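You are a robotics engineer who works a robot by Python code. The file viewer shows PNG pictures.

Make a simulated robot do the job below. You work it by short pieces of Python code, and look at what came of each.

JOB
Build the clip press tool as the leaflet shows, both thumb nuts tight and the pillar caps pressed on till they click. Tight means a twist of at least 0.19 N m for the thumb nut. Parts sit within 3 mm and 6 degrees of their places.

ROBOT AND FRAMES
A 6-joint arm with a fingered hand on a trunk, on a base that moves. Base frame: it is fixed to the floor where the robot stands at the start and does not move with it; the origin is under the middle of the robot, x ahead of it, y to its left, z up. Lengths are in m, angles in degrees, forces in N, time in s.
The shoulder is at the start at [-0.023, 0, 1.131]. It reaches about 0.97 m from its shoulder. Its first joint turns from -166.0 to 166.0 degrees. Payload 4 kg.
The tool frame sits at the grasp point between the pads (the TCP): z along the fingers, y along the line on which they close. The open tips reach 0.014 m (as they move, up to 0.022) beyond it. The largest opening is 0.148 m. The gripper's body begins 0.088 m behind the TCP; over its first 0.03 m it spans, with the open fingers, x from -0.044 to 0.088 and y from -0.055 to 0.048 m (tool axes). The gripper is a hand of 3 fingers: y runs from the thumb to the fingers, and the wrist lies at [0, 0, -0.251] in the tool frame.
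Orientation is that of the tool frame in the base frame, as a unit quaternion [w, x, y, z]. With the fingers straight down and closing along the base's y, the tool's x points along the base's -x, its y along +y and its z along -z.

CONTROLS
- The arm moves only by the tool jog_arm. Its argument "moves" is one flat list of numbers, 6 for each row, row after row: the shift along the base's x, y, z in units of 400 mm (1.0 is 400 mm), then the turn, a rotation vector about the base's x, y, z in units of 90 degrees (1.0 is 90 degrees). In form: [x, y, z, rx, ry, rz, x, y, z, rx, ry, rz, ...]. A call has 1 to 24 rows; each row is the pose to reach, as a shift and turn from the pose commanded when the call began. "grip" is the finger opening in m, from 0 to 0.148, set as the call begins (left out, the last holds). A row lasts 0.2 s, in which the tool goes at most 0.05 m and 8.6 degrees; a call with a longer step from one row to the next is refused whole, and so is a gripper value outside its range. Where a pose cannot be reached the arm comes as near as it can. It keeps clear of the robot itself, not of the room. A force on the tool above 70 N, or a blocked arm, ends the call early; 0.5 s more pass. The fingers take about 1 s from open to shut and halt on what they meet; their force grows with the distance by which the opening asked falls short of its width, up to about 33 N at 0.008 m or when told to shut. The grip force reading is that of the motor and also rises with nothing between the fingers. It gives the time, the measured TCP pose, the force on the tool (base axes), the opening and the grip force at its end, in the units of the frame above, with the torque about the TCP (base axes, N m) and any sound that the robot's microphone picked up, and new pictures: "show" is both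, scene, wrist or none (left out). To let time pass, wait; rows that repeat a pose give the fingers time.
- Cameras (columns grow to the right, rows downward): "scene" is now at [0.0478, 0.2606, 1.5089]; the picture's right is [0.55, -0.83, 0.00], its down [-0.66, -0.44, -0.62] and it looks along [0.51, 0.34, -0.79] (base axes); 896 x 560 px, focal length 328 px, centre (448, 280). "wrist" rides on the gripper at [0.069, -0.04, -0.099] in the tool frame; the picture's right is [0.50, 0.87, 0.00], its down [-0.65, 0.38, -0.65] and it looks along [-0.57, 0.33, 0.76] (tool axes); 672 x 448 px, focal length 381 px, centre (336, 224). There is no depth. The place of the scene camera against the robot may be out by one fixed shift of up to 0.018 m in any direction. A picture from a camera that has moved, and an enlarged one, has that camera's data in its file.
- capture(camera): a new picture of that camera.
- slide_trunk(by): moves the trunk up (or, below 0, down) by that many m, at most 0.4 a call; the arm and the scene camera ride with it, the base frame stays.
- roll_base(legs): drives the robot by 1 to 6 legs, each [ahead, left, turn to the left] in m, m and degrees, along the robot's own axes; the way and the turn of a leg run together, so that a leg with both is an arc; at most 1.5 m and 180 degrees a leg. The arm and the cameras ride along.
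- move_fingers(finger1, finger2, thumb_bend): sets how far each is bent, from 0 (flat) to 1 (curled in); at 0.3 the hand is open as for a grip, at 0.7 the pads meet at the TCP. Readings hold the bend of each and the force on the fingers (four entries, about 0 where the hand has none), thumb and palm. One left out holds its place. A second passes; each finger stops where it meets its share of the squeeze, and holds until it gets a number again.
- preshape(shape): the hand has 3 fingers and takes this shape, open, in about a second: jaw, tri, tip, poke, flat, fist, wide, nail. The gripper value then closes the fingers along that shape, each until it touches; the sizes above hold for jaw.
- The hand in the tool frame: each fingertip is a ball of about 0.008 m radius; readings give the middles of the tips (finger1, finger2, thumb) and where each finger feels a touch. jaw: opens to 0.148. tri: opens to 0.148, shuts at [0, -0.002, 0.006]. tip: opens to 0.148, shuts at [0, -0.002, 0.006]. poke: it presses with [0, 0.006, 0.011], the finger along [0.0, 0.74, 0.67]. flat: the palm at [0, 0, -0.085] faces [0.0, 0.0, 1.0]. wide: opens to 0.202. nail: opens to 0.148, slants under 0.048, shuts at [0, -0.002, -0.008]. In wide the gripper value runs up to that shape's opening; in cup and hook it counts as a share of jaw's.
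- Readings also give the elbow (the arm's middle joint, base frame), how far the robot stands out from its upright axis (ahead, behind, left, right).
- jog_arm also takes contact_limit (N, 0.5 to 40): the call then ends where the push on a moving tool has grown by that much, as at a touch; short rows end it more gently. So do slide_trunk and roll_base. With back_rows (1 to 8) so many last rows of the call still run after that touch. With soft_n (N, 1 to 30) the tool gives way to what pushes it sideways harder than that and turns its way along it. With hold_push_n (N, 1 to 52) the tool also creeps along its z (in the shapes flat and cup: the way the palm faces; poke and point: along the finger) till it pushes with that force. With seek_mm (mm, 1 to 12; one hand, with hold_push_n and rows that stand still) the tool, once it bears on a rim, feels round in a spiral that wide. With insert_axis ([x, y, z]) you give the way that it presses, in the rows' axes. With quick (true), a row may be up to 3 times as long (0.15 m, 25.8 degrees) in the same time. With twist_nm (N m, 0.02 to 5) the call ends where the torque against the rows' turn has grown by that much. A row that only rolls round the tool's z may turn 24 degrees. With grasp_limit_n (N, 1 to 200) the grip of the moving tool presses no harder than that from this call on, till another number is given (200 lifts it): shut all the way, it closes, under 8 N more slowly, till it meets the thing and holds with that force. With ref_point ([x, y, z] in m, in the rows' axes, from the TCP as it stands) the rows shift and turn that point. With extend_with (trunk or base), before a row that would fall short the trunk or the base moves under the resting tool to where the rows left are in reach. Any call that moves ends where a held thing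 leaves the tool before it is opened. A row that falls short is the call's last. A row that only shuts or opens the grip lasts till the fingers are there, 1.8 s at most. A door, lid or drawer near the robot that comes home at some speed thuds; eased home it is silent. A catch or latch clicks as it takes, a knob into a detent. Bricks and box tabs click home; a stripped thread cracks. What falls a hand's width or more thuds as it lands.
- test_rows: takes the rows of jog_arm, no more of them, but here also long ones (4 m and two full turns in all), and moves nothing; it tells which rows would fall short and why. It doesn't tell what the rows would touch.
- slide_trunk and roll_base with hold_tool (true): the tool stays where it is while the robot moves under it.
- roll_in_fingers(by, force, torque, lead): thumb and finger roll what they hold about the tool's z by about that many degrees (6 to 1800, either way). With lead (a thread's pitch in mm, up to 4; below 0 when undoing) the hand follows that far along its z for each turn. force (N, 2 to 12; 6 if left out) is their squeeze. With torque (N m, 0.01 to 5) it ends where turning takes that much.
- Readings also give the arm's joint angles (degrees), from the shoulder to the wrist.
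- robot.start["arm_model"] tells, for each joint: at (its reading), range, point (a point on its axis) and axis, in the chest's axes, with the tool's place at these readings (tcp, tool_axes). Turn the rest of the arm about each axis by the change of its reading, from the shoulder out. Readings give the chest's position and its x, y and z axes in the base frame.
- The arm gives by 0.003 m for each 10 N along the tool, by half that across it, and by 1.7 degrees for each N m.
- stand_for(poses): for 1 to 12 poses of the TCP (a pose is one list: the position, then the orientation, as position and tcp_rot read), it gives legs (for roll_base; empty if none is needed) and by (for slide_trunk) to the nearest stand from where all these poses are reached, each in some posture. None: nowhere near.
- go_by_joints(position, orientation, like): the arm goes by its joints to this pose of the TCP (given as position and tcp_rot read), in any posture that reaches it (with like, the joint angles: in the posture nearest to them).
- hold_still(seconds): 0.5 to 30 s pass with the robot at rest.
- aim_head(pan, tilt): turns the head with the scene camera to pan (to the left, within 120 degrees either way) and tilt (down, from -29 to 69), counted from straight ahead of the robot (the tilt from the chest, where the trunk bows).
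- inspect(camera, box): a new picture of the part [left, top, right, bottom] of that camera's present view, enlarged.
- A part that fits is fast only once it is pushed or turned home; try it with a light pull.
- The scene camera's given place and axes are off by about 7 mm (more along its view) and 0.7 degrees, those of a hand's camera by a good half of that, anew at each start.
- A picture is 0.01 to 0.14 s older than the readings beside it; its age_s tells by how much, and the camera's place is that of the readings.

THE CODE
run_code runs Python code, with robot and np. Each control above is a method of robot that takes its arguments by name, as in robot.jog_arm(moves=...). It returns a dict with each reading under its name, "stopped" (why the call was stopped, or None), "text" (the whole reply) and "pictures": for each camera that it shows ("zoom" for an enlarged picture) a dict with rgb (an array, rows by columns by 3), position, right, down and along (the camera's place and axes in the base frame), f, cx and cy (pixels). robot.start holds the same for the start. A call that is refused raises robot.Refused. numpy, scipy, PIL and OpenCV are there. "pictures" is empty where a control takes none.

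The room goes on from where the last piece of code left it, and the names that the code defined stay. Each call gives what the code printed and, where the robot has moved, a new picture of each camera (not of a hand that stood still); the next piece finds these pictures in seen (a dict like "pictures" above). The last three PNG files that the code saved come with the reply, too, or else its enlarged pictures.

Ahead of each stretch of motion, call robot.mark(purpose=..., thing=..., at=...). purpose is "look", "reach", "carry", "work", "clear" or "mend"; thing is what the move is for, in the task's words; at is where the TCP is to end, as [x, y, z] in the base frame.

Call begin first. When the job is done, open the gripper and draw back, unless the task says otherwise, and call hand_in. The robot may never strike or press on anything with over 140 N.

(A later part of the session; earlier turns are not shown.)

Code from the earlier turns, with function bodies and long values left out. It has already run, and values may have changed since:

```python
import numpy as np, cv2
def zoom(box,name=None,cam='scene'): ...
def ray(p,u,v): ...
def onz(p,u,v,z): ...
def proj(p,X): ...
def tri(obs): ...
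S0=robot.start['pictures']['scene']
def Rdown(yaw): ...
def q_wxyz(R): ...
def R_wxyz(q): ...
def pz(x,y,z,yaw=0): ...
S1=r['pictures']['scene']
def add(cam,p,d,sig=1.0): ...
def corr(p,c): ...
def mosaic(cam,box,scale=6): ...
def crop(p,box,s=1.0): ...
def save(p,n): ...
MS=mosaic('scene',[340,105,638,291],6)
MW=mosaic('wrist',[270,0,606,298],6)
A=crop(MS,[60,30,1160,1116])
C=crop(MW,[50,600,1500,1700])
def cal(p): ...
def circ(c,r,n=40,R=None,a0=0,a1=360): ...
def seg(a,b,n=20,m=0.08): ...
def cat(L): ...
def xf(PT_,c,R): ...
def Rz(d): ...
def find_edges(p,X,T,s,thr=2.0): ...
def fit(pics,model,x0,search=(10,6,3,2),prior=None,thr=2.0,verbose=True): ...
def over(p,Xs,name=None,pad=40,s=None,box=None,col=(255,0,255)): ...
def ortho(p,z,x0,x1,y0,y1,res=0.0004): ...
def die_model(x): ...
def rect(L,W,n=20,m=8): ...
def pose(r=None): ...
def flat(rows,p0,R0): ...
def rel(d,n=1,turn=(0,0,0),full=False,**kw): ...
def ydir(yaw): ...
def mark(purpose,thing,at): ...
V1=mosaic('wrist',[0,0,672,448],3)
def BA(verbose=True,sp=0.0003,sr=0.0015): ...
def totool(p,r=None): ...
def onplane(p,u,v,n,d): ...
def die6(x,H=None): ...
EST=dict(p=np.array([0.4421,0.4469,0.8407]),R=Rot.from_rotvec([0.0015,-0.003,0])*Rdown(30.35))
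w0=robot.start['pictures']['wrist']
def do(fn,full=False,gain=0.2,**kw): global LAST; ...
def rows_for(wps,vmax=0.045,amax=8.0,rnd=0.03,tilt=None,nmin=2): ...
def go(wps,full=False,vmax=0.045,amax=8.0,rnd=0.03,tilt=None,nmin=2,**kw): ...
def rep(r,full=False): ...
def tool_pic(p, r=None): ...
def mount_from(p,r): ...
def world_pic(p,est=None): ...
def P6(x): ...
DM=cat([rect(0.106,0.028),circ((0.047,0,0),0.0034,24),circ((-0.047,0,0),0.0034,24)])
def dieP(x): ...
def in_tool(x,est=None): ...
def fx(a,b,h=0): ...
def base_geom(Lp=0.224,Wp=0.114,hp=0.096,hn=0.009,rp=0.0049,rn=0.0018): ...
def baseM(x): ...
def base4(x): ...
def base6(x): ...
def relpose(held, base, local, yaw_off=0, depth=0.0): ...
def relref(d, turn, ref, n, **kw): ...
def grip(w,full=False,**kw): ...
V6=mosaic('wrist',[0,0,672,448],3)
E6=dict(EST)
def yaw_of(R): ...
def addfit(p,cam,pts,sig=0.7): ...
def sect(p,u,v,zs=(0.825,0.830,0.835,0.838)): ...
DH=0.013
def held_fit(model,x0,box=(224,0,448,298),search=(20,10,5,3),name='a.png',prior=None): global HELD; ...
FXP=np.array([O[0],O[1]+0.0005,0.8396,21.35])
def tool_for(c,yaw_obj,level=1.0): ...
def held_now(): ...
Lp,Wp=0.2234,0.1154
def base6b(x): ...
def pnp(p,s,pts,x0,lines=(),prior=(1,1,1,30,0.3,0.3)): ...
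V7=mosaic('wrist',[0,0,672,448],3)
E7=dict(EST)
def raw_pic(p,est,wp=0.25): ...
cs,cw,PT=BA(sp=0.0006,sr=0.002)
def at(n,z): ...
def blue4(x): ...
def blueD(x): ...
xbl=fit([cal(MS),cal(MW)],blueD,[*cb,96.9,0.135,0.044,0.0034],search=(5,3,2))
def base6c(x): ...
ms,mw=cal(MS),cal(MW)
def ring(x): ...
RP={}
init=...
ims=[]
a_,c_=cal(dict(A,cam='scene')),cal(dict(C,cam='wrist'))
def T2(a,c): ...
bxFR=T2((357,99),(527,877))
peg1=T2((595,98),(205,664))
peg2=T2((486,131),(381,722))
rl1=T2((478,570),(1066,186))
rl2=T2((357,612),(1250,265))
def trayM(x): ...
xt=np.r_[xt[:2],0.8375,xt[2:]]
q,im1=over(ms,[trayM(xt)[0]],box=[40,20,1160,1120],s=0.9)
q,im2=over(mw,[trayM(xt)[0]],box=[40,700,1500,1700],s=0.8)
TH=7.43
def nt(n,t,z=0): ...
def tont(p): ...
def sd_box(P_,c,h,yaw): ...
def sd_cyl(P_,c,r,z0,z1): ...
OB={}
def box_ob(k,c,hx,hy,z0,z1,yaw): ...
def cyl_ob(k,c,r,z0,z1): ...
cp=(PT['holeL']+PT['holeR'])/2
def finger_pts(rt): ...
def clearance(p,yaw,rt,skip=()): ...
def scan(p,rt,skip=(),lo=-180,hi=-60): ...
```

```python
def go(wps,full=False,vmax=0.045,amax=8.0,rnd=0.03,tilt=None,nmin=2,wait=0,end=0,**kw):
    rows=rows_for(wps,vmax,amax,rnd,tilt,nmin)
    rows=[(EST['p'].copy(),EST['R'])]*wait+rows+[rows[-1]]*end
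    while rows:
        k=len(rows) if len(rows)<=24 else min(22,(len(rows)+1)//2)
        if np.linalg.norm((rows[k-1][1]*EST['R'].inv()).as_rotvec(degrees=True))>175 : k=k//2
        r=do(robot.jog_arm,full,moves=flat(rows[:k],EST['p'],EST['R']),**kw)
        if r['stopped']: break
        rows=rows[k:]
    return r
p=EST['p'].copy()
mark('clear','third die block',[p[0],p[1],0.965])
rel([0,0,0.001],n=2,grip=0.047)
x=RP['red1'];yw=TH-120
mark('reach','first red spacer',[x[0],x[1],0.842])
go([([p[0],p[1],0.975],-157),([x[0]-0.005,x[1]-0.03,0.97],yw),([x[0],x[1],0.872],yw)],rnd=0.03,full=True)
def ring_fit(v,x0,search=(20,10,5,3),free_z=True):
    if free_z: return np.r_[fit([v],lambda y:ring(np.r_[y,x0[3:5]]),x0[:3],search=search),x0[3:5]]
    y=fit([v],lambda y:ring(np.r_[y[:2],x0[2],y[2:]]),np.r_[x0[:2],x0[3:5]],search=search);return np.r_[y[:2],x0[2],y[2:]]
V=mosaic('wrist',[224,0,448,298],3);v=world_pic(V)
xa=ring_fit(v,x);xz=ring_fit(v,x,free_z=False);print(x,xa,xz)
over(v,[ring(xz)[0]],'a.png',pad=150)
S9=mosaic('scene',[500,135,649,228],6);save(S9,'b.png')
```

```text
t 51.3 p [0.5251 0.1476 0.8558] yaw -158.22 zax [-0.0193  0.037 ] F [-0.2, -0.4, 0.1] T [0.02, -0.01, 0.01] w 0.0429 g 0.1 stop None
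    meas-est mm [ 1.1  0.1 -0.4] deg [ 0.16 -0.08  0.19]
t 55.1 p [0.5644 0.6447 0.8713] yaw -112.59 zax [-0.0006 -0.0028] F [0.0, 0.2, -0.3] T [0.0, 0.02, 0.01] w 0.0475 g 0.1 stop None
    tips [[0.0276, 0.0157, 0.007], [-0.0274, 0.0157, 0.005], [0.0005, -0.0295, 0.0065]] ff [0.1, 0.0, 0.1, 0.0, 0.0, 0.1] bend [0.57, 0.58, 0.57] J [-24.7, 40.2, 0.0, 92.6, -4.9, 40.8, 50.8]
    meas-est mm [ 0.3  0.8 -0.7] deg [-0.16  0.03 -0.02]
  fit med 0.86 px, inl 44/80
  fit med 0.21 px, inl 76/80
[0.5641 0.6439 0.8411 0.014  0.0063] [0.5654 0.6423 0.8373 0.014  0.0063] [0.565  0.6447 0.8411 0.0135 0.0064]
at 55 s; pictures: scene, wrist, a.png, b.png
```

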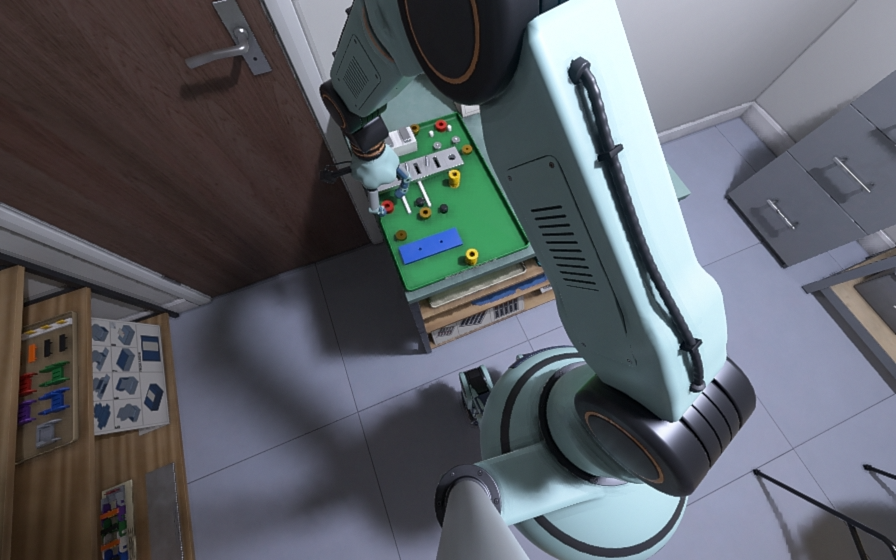

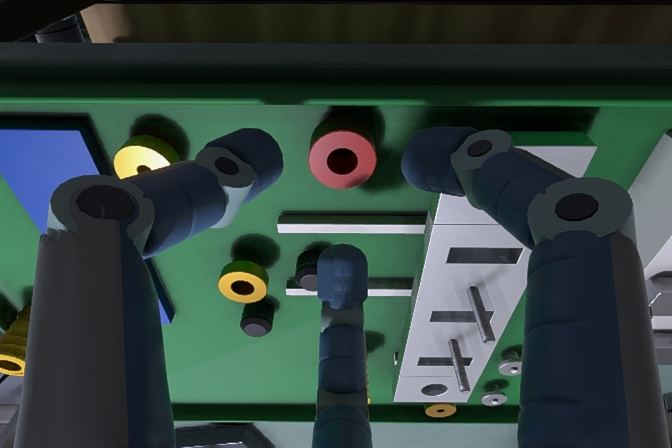

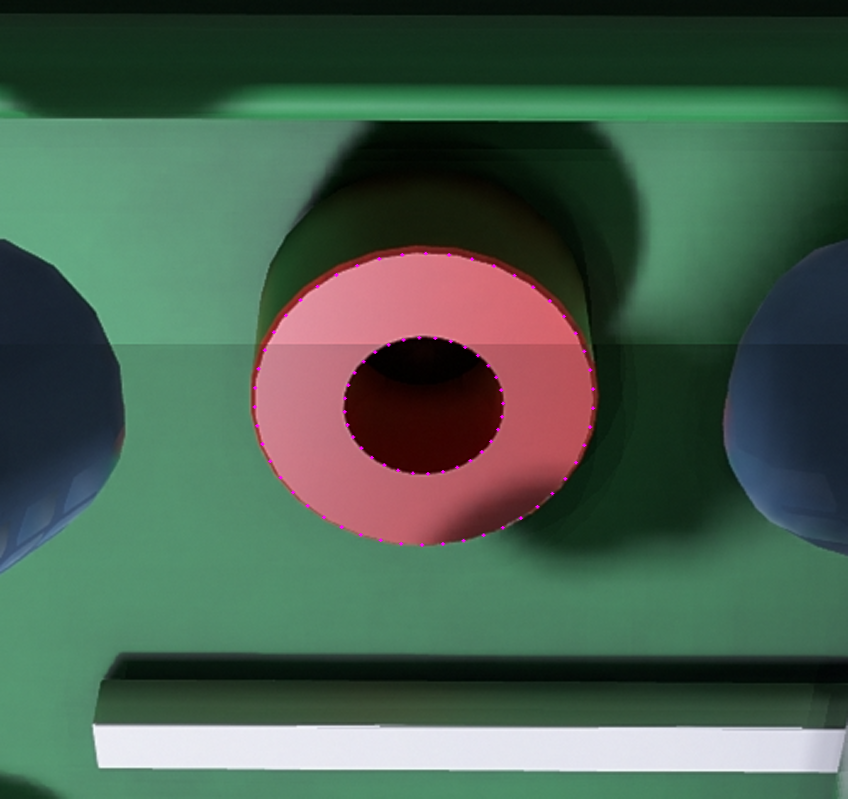

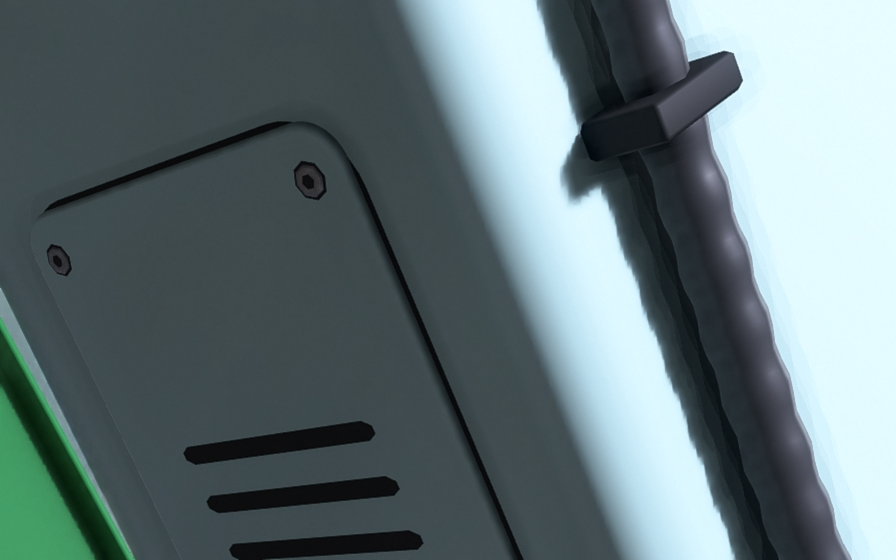

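```python
go([([xz[0],xz[1],0.8418],yw)],vmax=0.012,grip=0.034,full=True)
r=rel([0,0,0],n=5,grip=0.0,grasp_limit_n=8,full=True)
V=mosaic('wrist',[224,75,448,298],3);v=world_pic(V)
xa=ring_fit(v,np.r_[xz[:3],0.0135,0.0064]);xz2=ring_fit(v,np.r_[xz[:3],0.0135,0.0064],free_z=False);print(xa,xz2)
print(in_tool(np.r_[xa[:3],0,0,0])[0],in_tool(np.r_[xz2[:3],0,0,0])[0])
over(v,[ring(xz2)[0]],'a.png',pad=150);
```

```text
t 56.4 p [0.5651 0.643  0.8415] yaw -112.59 zax [ 0.0011 -0.0017] F [-0.4, -0.5, -0.8] T [0.01, 0.01, 0.05] w 0.0338 g 0.2 stop None
    tips [[0.0211, 0.0121, 0.0053], [-0.0225, 0.0134, 0.0063], [-0.0003, -0.0242, 0.0054]] ff [0.0, 0.1, 0.0, 0.1, 0.0, 0.0] bend [0.61, 0.61, 0.61] J [-24.5, 43.5, 0.0, 92.2, -5.1, 37.8, 51.0]
    meas-est mm [ 0.1 -1.7 -0.3] deg [-0.1  -0.06 -0.02]
t 58.2 p [0.5651 0.643  0.8416] yaw -112.59 zax [ 0.0011 -0.0017] F [-0.4, -0.1, 0.8] T [-0.01, -0.01, 0.02] w 0.0248 g 7.7 stop None
    {'mean force': [-0.12, -0.18, 0.18], 'touch': [[0.0106, 0.0073, 0.0054], [-0.013, 0.0059, 0.0059], [0.0007, -0.0138, 0.0053]]}
    tips [[0.0172, 0.0096, 0.0045], [-0.0172, 0.0086, 0.0062], [0.0004, -0.0193, 0.0046]] ff [6.5, 6.8, 0.0, 0.0, 6.5, 0.0] bend [0.64, 0.64, 0.63] J [-24.5, 43.5, 0.0, 92.2, -5.1, 37.8, 51.0]
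    meas-est mm [ 0.1 -1.3 -0.1] deg [-0.08 -0.05 -0.01]
  fit med 0.37 px, inl 60/80
  fit med 0.31 px, inl 61/80
[0.5654 0.6456 0.8419 0.0135 0.0064] [0.5655 0.645  0.8411 0.0136 0.0064]
[ 0.0016 -0.0003 -0.0001] [0.001  0.0001 0.0006]
at 58 s; pictures: scene, wrist, a.png
```

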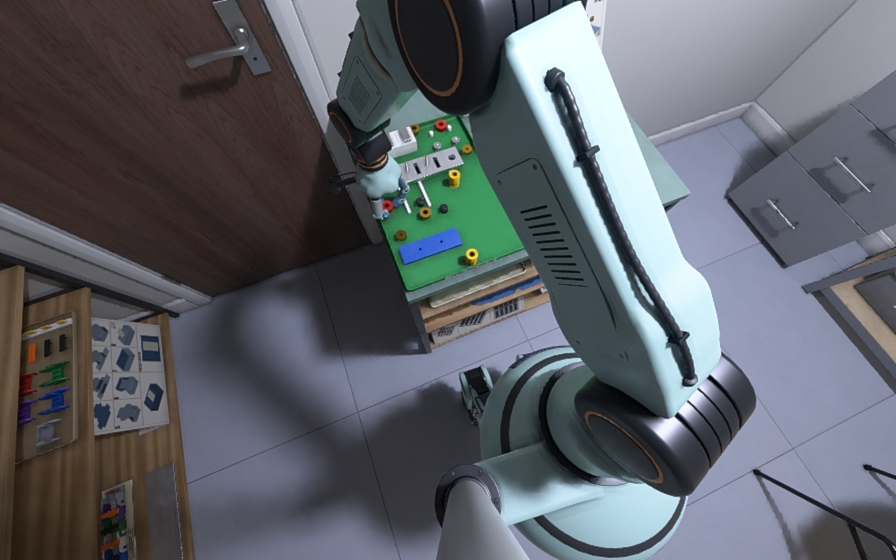

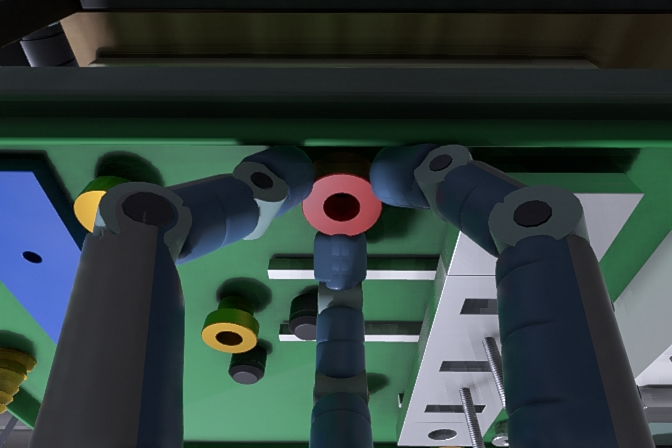

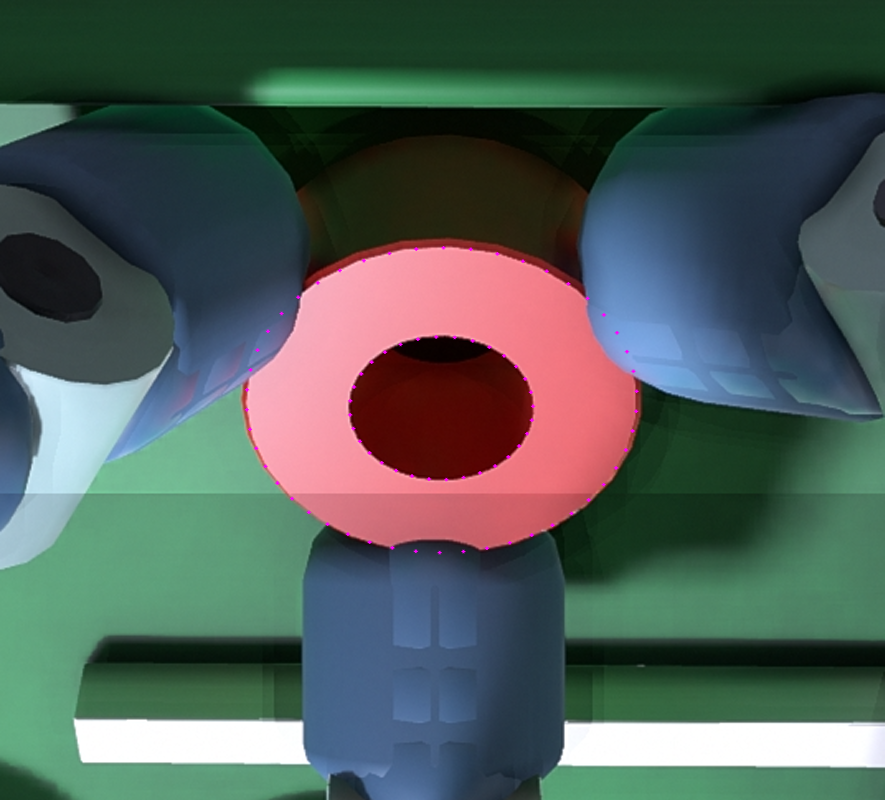

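```python
FXP=np.array([0.5008,0.2000,0.8402,21.3])
ty=FXP[3]-120;tp=fx(0,-0.09,0.096+0.005+0.0148);print(tp)
mark('carry','first red spacer',[tp[0],tp[1],0.856])
p=EST['p'].copy()
go([([p[0],p[1],0.90],yw),([p[0]-0.01,p[1]-0.2,0.975],yw+5),([tp[0],tp[1],0.975],ty),(tp,ty)],rnd=0.025,full=True)
V=mosaic('wrist',[0,0,672,448],3);v=world_pic(V)
def silh(c,r,z0,z1,cam,n=20):
    d=np.array([c[0]-cam[0],c[1]-cam[1],0]);L=np.linalg.norm(d);d/=L;s=np.array([-d[1],d[0],0]);k=r/L
    o=[]
    for sg in(1,-1):
        q=np.array([c[0],c[1],0])+r*(sg*s*np.sqrt(1-k*k)-d*k);o.append(seg(q+[0,0,z0],q+[0,0,z1],n,0))
    return cat(o)
def plate_sil(cam,th=0.015):
    c=[(-Wp/2,-Lp/2),(Wp/2,-Lp/2),(Wp/2,Lp/2),(-Wp/2,Lp/2)];vis=[cam[1]<-Lp/2,cam[0]>Wp/2,cam[1]>Lp/2,cam[0]<-Wp/2]
    return cat([seg((*c[i],-th*vis[i]),(*c[(i+1)%4],-th*vis[i]),30 if i%2 else 16,0.03) for i in range(4)])
def fixture(v,x0=None,zp=(0.005,0.09),extra=(),dies=True):
    x0=FXP if x0 is None else x0
    cam=Rz(-x0[3]).apply(v['position']-x0[:3])
    L=[plate_sil(cam)]+[silh((0,s*0.09),0.006,*zp,cam) for s in(1,-1)]+list(extra)
    if dies: L+=[xf(DM,(0,b,DH),Rz(0)) for b in(-0.05,0,0.05)]
    G=cat(L)
    return lambda x:xf(G,*P6(np.r_[x,0,0][:6]))
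M=fixture(v)
f4=fit([v],M,FXP,search=(14,8,4,2));f6=fit([v],M,[*f4,0,0],search=(4,3,2),prior=[1,1,1,10,0.3,0.3]);print(f4,f6)
hc=EST['R'].apply([0.001,0,0.0006])+EST['p']
xr=ring_fit(v,np.r_[hc,0.0136,0.0064],search=(10,5,3));xr2=ring_fit(v,np.r_[hc,0.0136,0.0064],search=(10,5,3),free_z=False);print(xr,xr2,EST['p'])
for b in(f4,f6): 
    c,R=P6(np.r_[b,0,0][:6]);print('pillar top',c+R.apply([0,-0.09,0.096]))
over(v,[M(f6)[0],ring(xr)[0]],'a.png',box=[0,0,2016,1344],s=0.7)
S9=mosaic('scene',[540,110,689,203],6);save(S9,'b.png')
```

```text
[0.5335 0.1161 0.956 ]
t 61.8 p [0.5336 0.1171 0.9546] yaw -98.60 zax [ 0.0013 -0.0015] F [0.8, -0.2, 0.2] T [0.0, 0.0, 0.0] w 0.0251 g 7.2 stop None
    {'touch': [[0.0123, 0.0062, 0.0053], [-0.0122, 0.007, 0.0065], [0.001, -0.0141, 0.0047]]}
    tips [[0.0167, 0.0089, 0.0047], [-0.0172, 0.0086, 0.0062], [0.0004, -0.0193, 0.0046]] ff [5.5, 5.7, 0.1, 0.0, 5.7, 0.0] bend [0.64, 0.64, 0.63] J [33.1, 33.2, 0.0, 90.4, 5.1, 50.3, -27.5]
    meas-est mm [ 0.1  1.  -1.4] deg [-0.09 -0.07  0.1 ]
  fit med 0.32 px, inl 127/484
  fit med 0.32 px, inl 133/484
[ 0.501   0.2003  0.8414 21.3425] [ 0.501   0.2004  0.842  21.3139  0.6177  0.2291]
  fit med 0.31 px, inl 59/80
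  fit med 0.30 px, inl 58/80
[0.5335 0.1184 0.9561 0.0136 0.0064] [0.5337 0.1176 0.9551 0.0137 0.0065] [0.5335 0.1163 0.9557]
pillar top [0.5337 0.1165 0.9374]
pillar top [0.5341 0.1156 0.937 ]
at 62 s; pictures: scene, wrist, a.png, b.png
```

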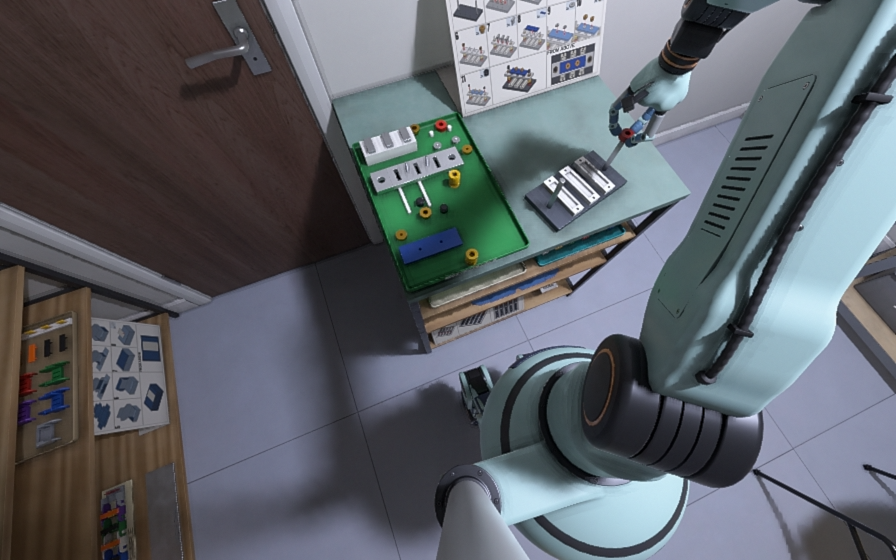

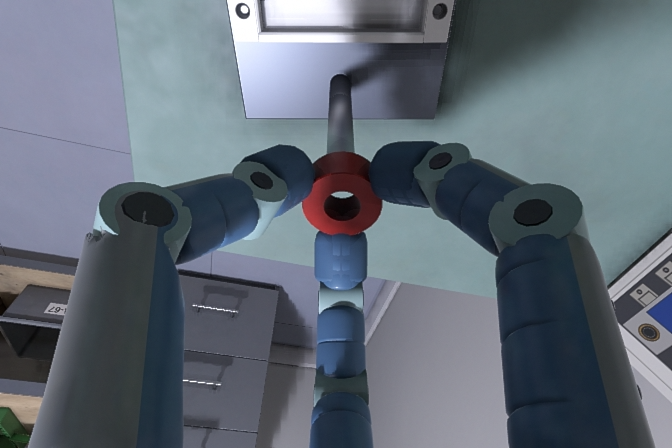

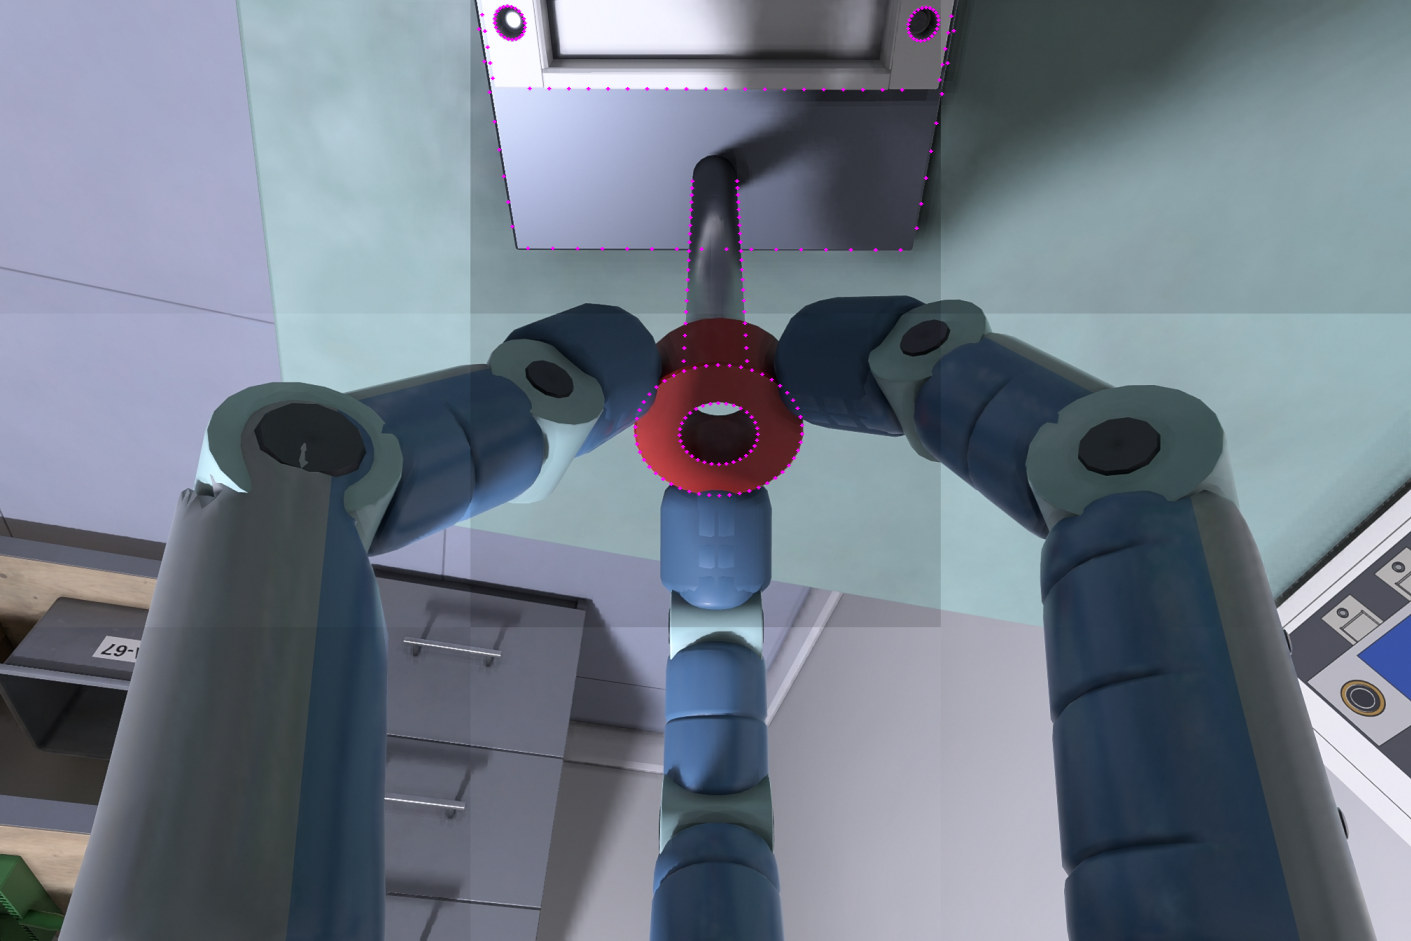

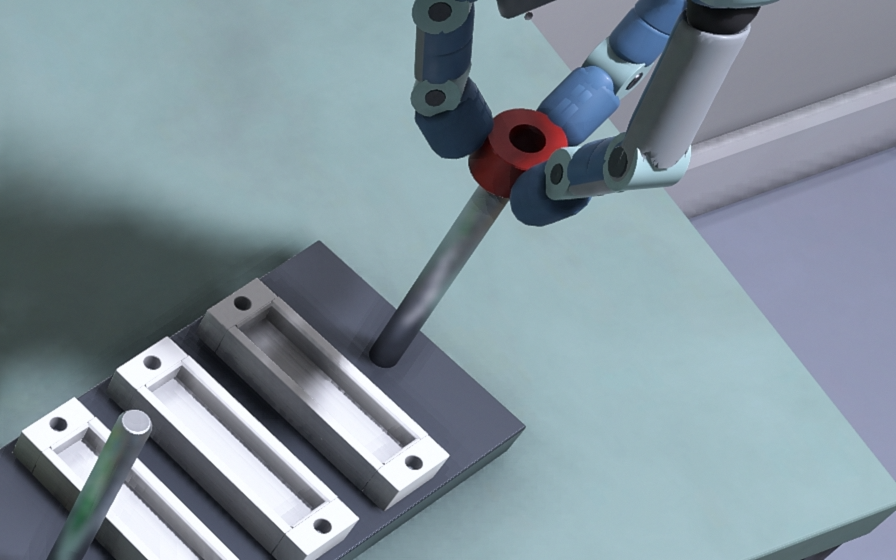

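```python
VIEWS=[('h_red1',V,dict(EST))]
def steps(path,**kw):
    m=[]
    for d in path: m+=[d[0]/0.4,d[1]/0.4,d[2]/0.4,0,0,0]
    z0=EST['p'].copy()
    r=do(robot.jog_arm,True,moves=[float(x) for x in m],**kw)
    if r['stopped']: EST['p']=np.r_[z0[:2]+np.array(path[-1][:2]),r['position'][2]];EST['R']=R_before
    return r
R_before=EST['R']
dx,dy=0.0003,-0.0009
r=steps([(dx,dy,-0.001),(dx,dy,-0.005),(dx,dy,-0.010),(dx,dy,-0.015),(dx,dy,-0.02),(dx,dy,-0.025)],contact_limit=4)
V=mosaic('wrist',[0,0,672,448],3);v=world_pic(V);VIEWS.append(('on_red1',V,dict(EST)))
save(crop(V,[0,0,2016,1344],0.7),'a.png')
```

```text
t 63.4 p [0.5328 0.1165 0.9307] yaw -98.60 zax [ 0.0013 -0.0015] F [-0.5, -0.8, -0.4] T [0.0, 0.04, -0.01] w 0.0251 g 7.3 stop None
    {'touch': [[0.012, 0.007, 0.0047], [-0.0117, 0.0066, 0.0062], [0.0015, -0.0141, 0.005]]}
    tips [[0.0167, 0.0089, 0.0047], [-0.0172, 0.0086, 0.0062], [0.0004, -0.0193, 0.0046]] ff [5.4, 5.6, 0.0, 0.0, 5.7, 0.0] bend [0.64, 0.64, 0.63] J [33.0, 35.5, 0.0, 90.9, 5.2, 47.5, -27.6]
    meas-est mm [-1.   1.1 -0. ] deg [-0.07 -0.06  0.08]
at 63 s; pictures: scene, wrist, a.png
```

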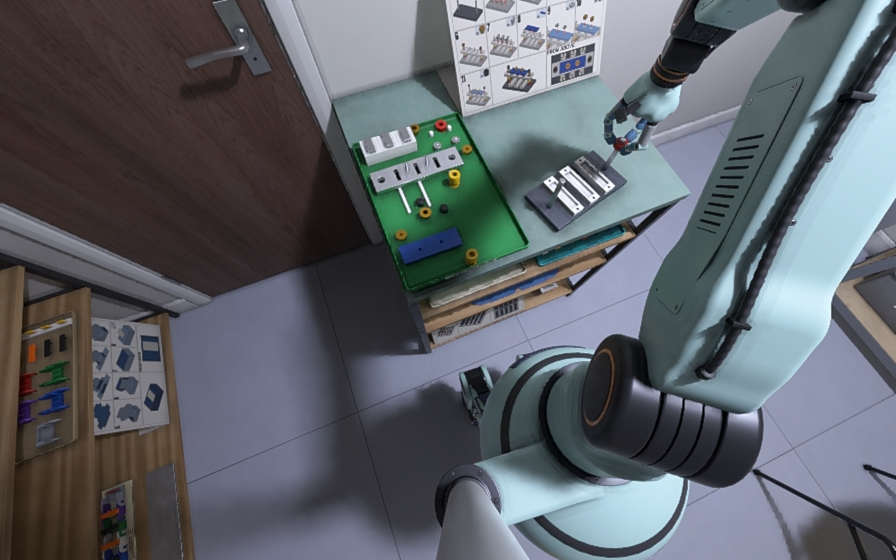

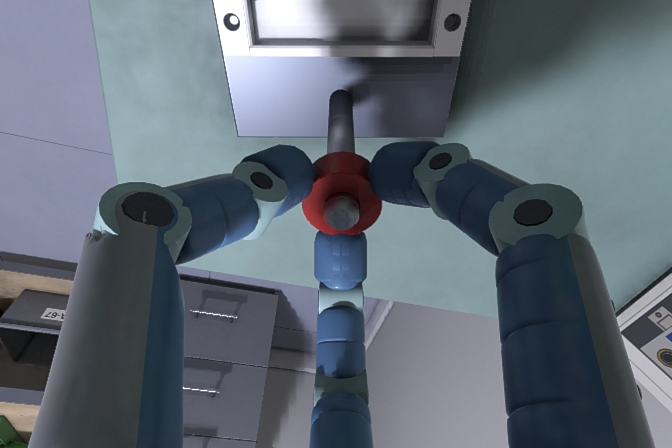

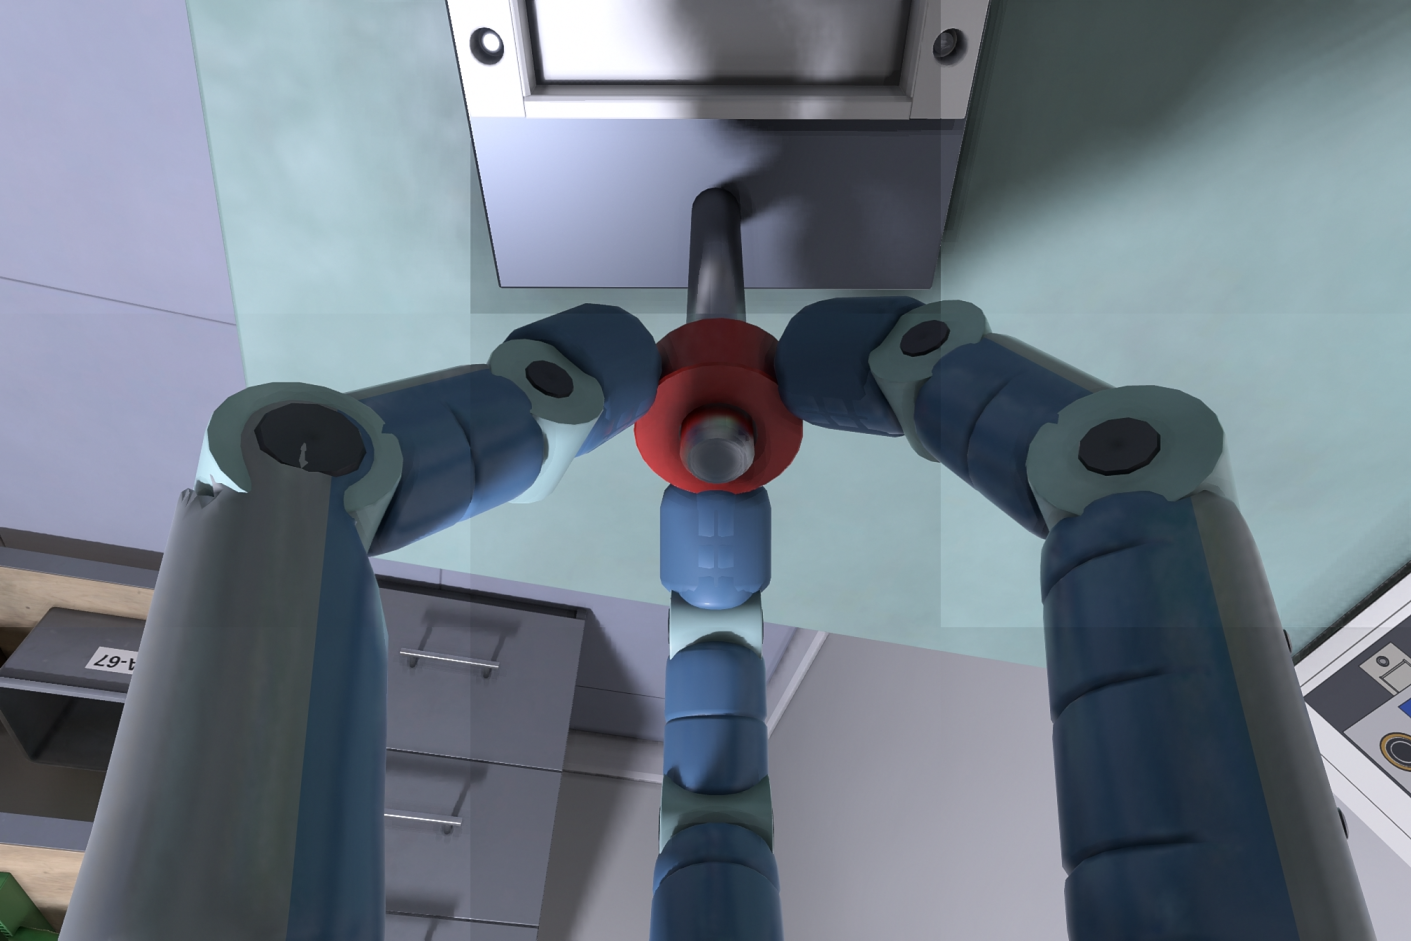

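```python
def down(dz,lim=4,step=0.005,dxy=(0,0),**kw):
    n=max(2,int(np.ceil(abs(dz)/step)));n=min(n,24)
    z0=EST['p'].copy();R0=EST['R'];m=[]
    for i in range(1,n+1):
        f=min(1,i/1.5) if n>2 else i/n
        m+=[dxy[0]*f/0.4,dxy[1]*f/0.4,-dz*i/n/0.4,0,0,0]
    r=do(robot.jog_arm,True,moves=[float(x) for x in m],contact_limit=lim,**kw)
    if r['stopped']: EST['p']=np.r_[z0[:2]+np.array(dxy),r['position'][2]];EST['R']=R0
    print('    went %.1f of %.1f mm'%((z0[2]-r['position'][2])*1000,dz*1000))
    return r
r=down(EST['p'][2]-0.8535,lim=5)
V=mosaic('wrist',[0,0,672,448],3);v=world_pic(V);VIEWS.append(('dn_red1',V,dict(EST)))
save(crop(V,[0,0,2016,1344],0.7),'a.png')
```

```text
t 67.0 p [0.5326 0.1156 0.8546] yaw -98.60 zax [ 0.0013 -0.0015] F [0.2, -0.5, 2.3] T [-0.01, 0.01, -0.01] w 0.0251 g 7.1 stop None
    {'touch': [[0.0121, 0.0068, 0.0049], [-0.012, 0.0057, 0.0066], [0.0007, -0.014, 0.0051]]}
    tips [[0.0167, 0.0089, 0.0047], [-0.0172, 0.0086, 0.0062], [0.0004, -0.0193, 0.0046]] ff [5.7, 5.6, 0.1, 0.1, 6.1, 0.0] bend [0.64, 0.64, 0.63] J [32.5, 43.1, 0.0, 91.3, 6.0, 39.4, -28.2]
    meas-est mm [-1.  -0.1  1.1] deg [-0.06 -0.05  0.06]
    went 76.1 of 77.2 mm
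at 67 s; pictures: scene, wrist, a.png
```

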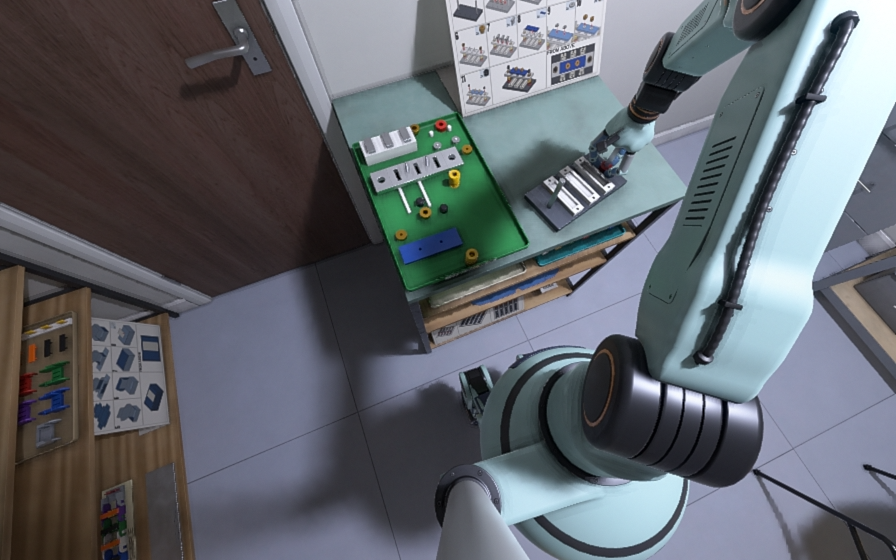

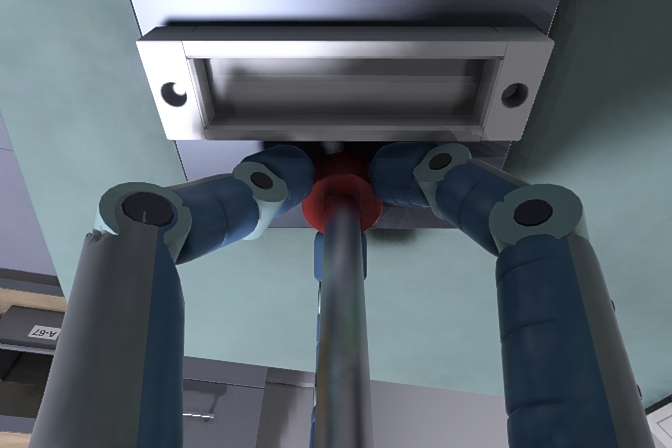

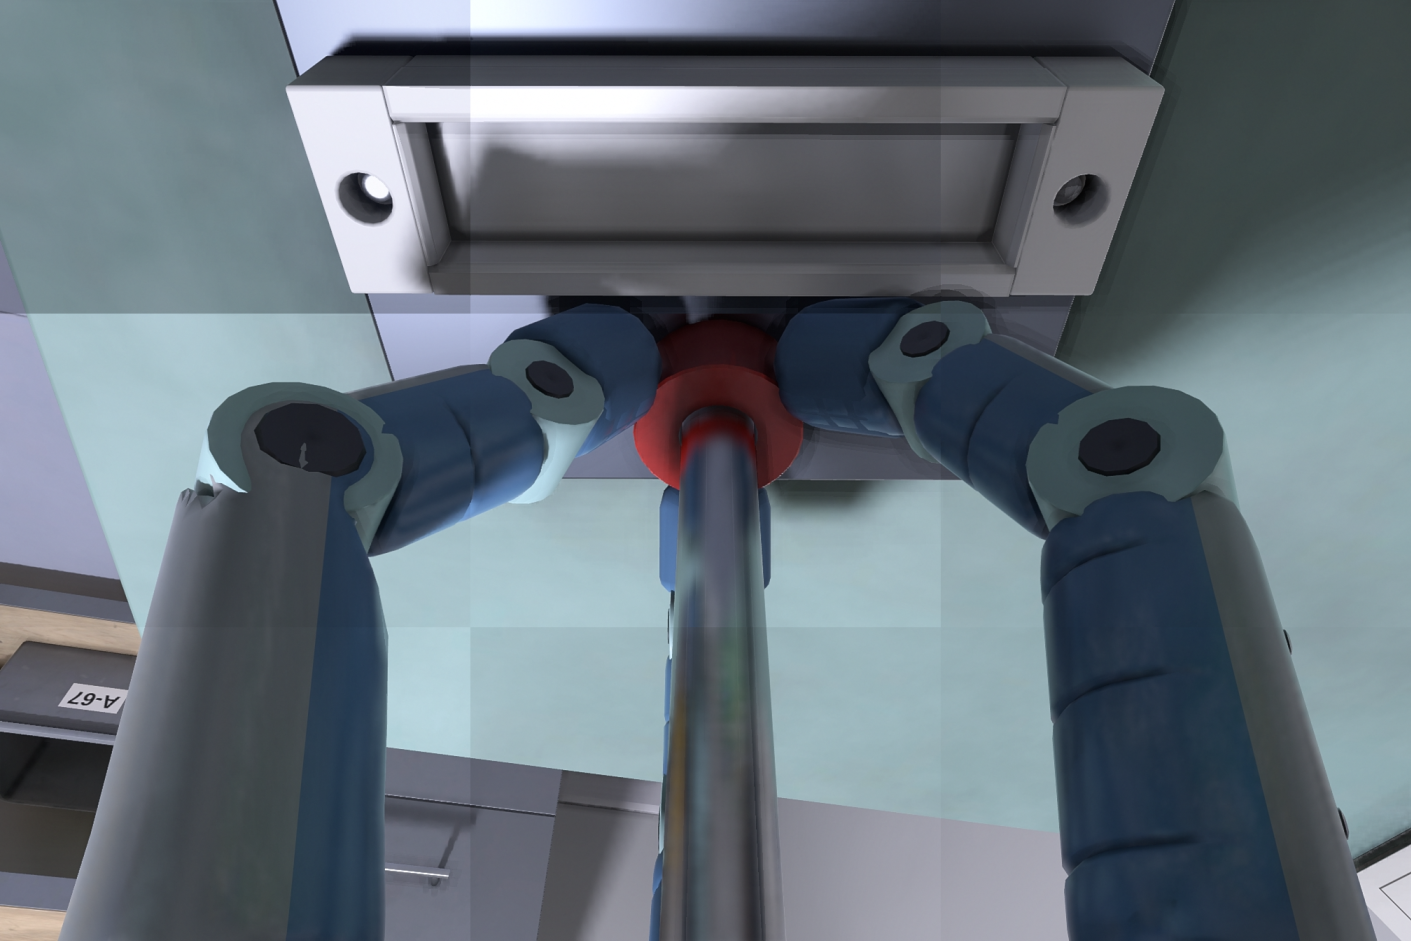

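```python
PR=np.array([0.5332,0.1158])
s0=cal(dict(S0,cam='scene'));s1=cal(dict(S1,cam='scene'))
a0=cal(dict(zoomA:= {**S0,'cam':'scene'}))
print(tri([(s0,553,234),(a_,675,45),(s1,301,122)]), onz(s0,711,283,0.825))
w00=cal(dict(w0,cam='wrist'))
print('top-left on lean plane?',[onz(s0,596,125,z) for z in(1.05,1.1,1.15)])
x=RP['red2'];yw=TH-90
for z in(0.842,0.875,0.95):
    rows=rows_for([([x[0],x[1],z],yw)]);print(robot.test_rows(moves=flat(rows,EST['p'],EST['R']))['text'].split('\n')[0])
x=RP['bush2']
for z in(0.848,0.88,0.95):
    rows=rows_for([([x[0],x[1],z],yw)]);print(robot.test_rows(moves=flat(rows,EST['p'],EST['R']))['text'].split('\n')[0])
```

```text
(array([0.7962, 0.3975, 0.8268]), [0.0006, 0.0023, 0.0023]) [ 0.8608 -0.0196  0.825 ]
top-left on lean plane? [array([1.0223, 0.4256, 1.05  ]), array([0.9154, 0.4086, 1.1   ]), array([0.8084, 0.3915, 1.15  ])]
every row is in reach
every row is in reach
every row is in reach
every row is in reach
every row is in reach
every row is in reach
at 67 s; pictures: scene, wrist
```

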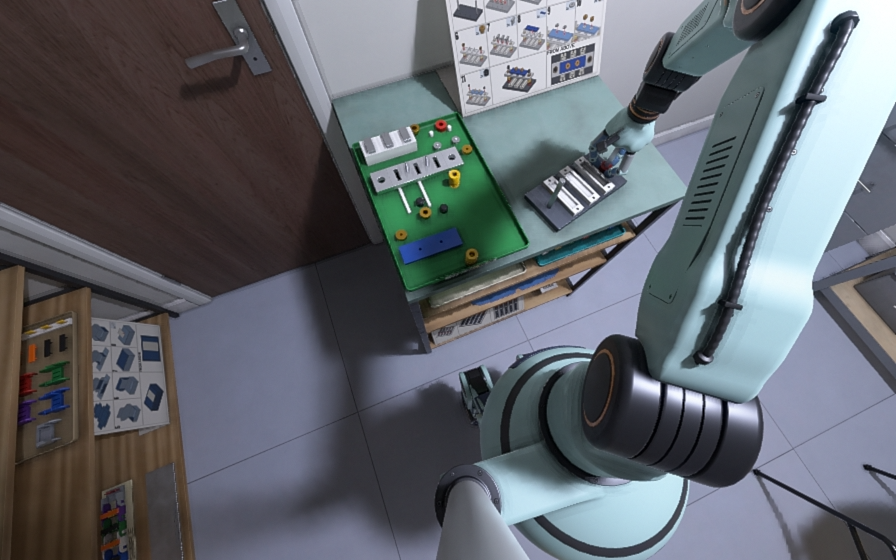

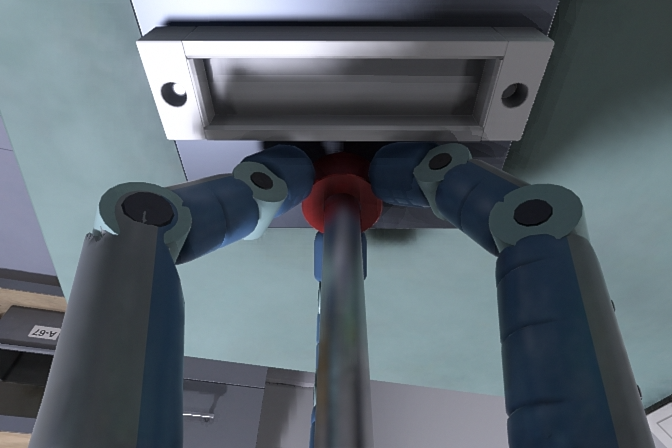

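```python
p=EST['p'].copy()
mark('clear','first red spacer',[p[0],p[1],0.96])
rel([0,0,0.0012],n=2,grip=0.034)
x=RP['red2'];yw=TH-90
mark('reach','second red spacer',[x[0],x[1],0.842])
go([([p[0],p[1],0.98],-98.7),([x[0]-0.02,x[1]-0.01,0.945],yw),([x[0],x[1],0.872],yw)],rnd=0.022,full=True)
V=mosaic('wrist',[0,0,672,448],3);v=world_pic(V);VIEWS.append(('red2',V,dict(EST)))
x0=np.r_[x[:2],0.8415,0.0135,0.0064]
xa=ring_fit(v,x0);xz=ring_fit(v,x0,free_z=False);print(x,xa,xz)
over(v,[ring(xz)[0]],'a.png',box=[0,0,2016,1344],s=0.7);
```

```text
t 68.4 p [0.5342 0.1165 0.8557] yaw -98.60 zax [ 0.0013 -0.0015] F [-0.2, 0.3, -0.7] T [0.02, -0.03, -0.01] w 0.035 g 0.0 stop None
    meas-est mm [0.8 0.9 0.8] deg [-0.04 -0.04  0.05]
t 71.9 p [0.7691 0.4646 0.8718] yaw -82.71 zax [0. 0.] F [0.3, 0.1, -0.5] T [0.0, 0.01, -0.02] w 0.0354 g 0.0 stop None
    tips [[0.0209, 0.0126, 0.0055], [-0.0211, 0.0134, 0.0062], [-0.0001, -0.0248, 0.0055]] ff [0.1, 0.1, 0.1, 0.0, 0.0, 0.1] bend [0.61, 0.61, 0.6] J [-3.9, 66.4, 0.0, 35.7, -0.6, 70.7, -3.2]
    meas-est mm [-0.7  0.8 -0.2] deg [ 0.   -0.   -0.14]
  fit med 0.28 px, inl 67/80
  fit med 0.22 px, inl 70/80
[0.7698 0.4638 0.8417 0.014  0.0063] [0.7705 0.4638 0.8415 0.0135 0.0064] [0.7705 0.4638 0.8415 0.0135 0.0064]
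at 72 s; pictures: scene, wrist, a.png
```

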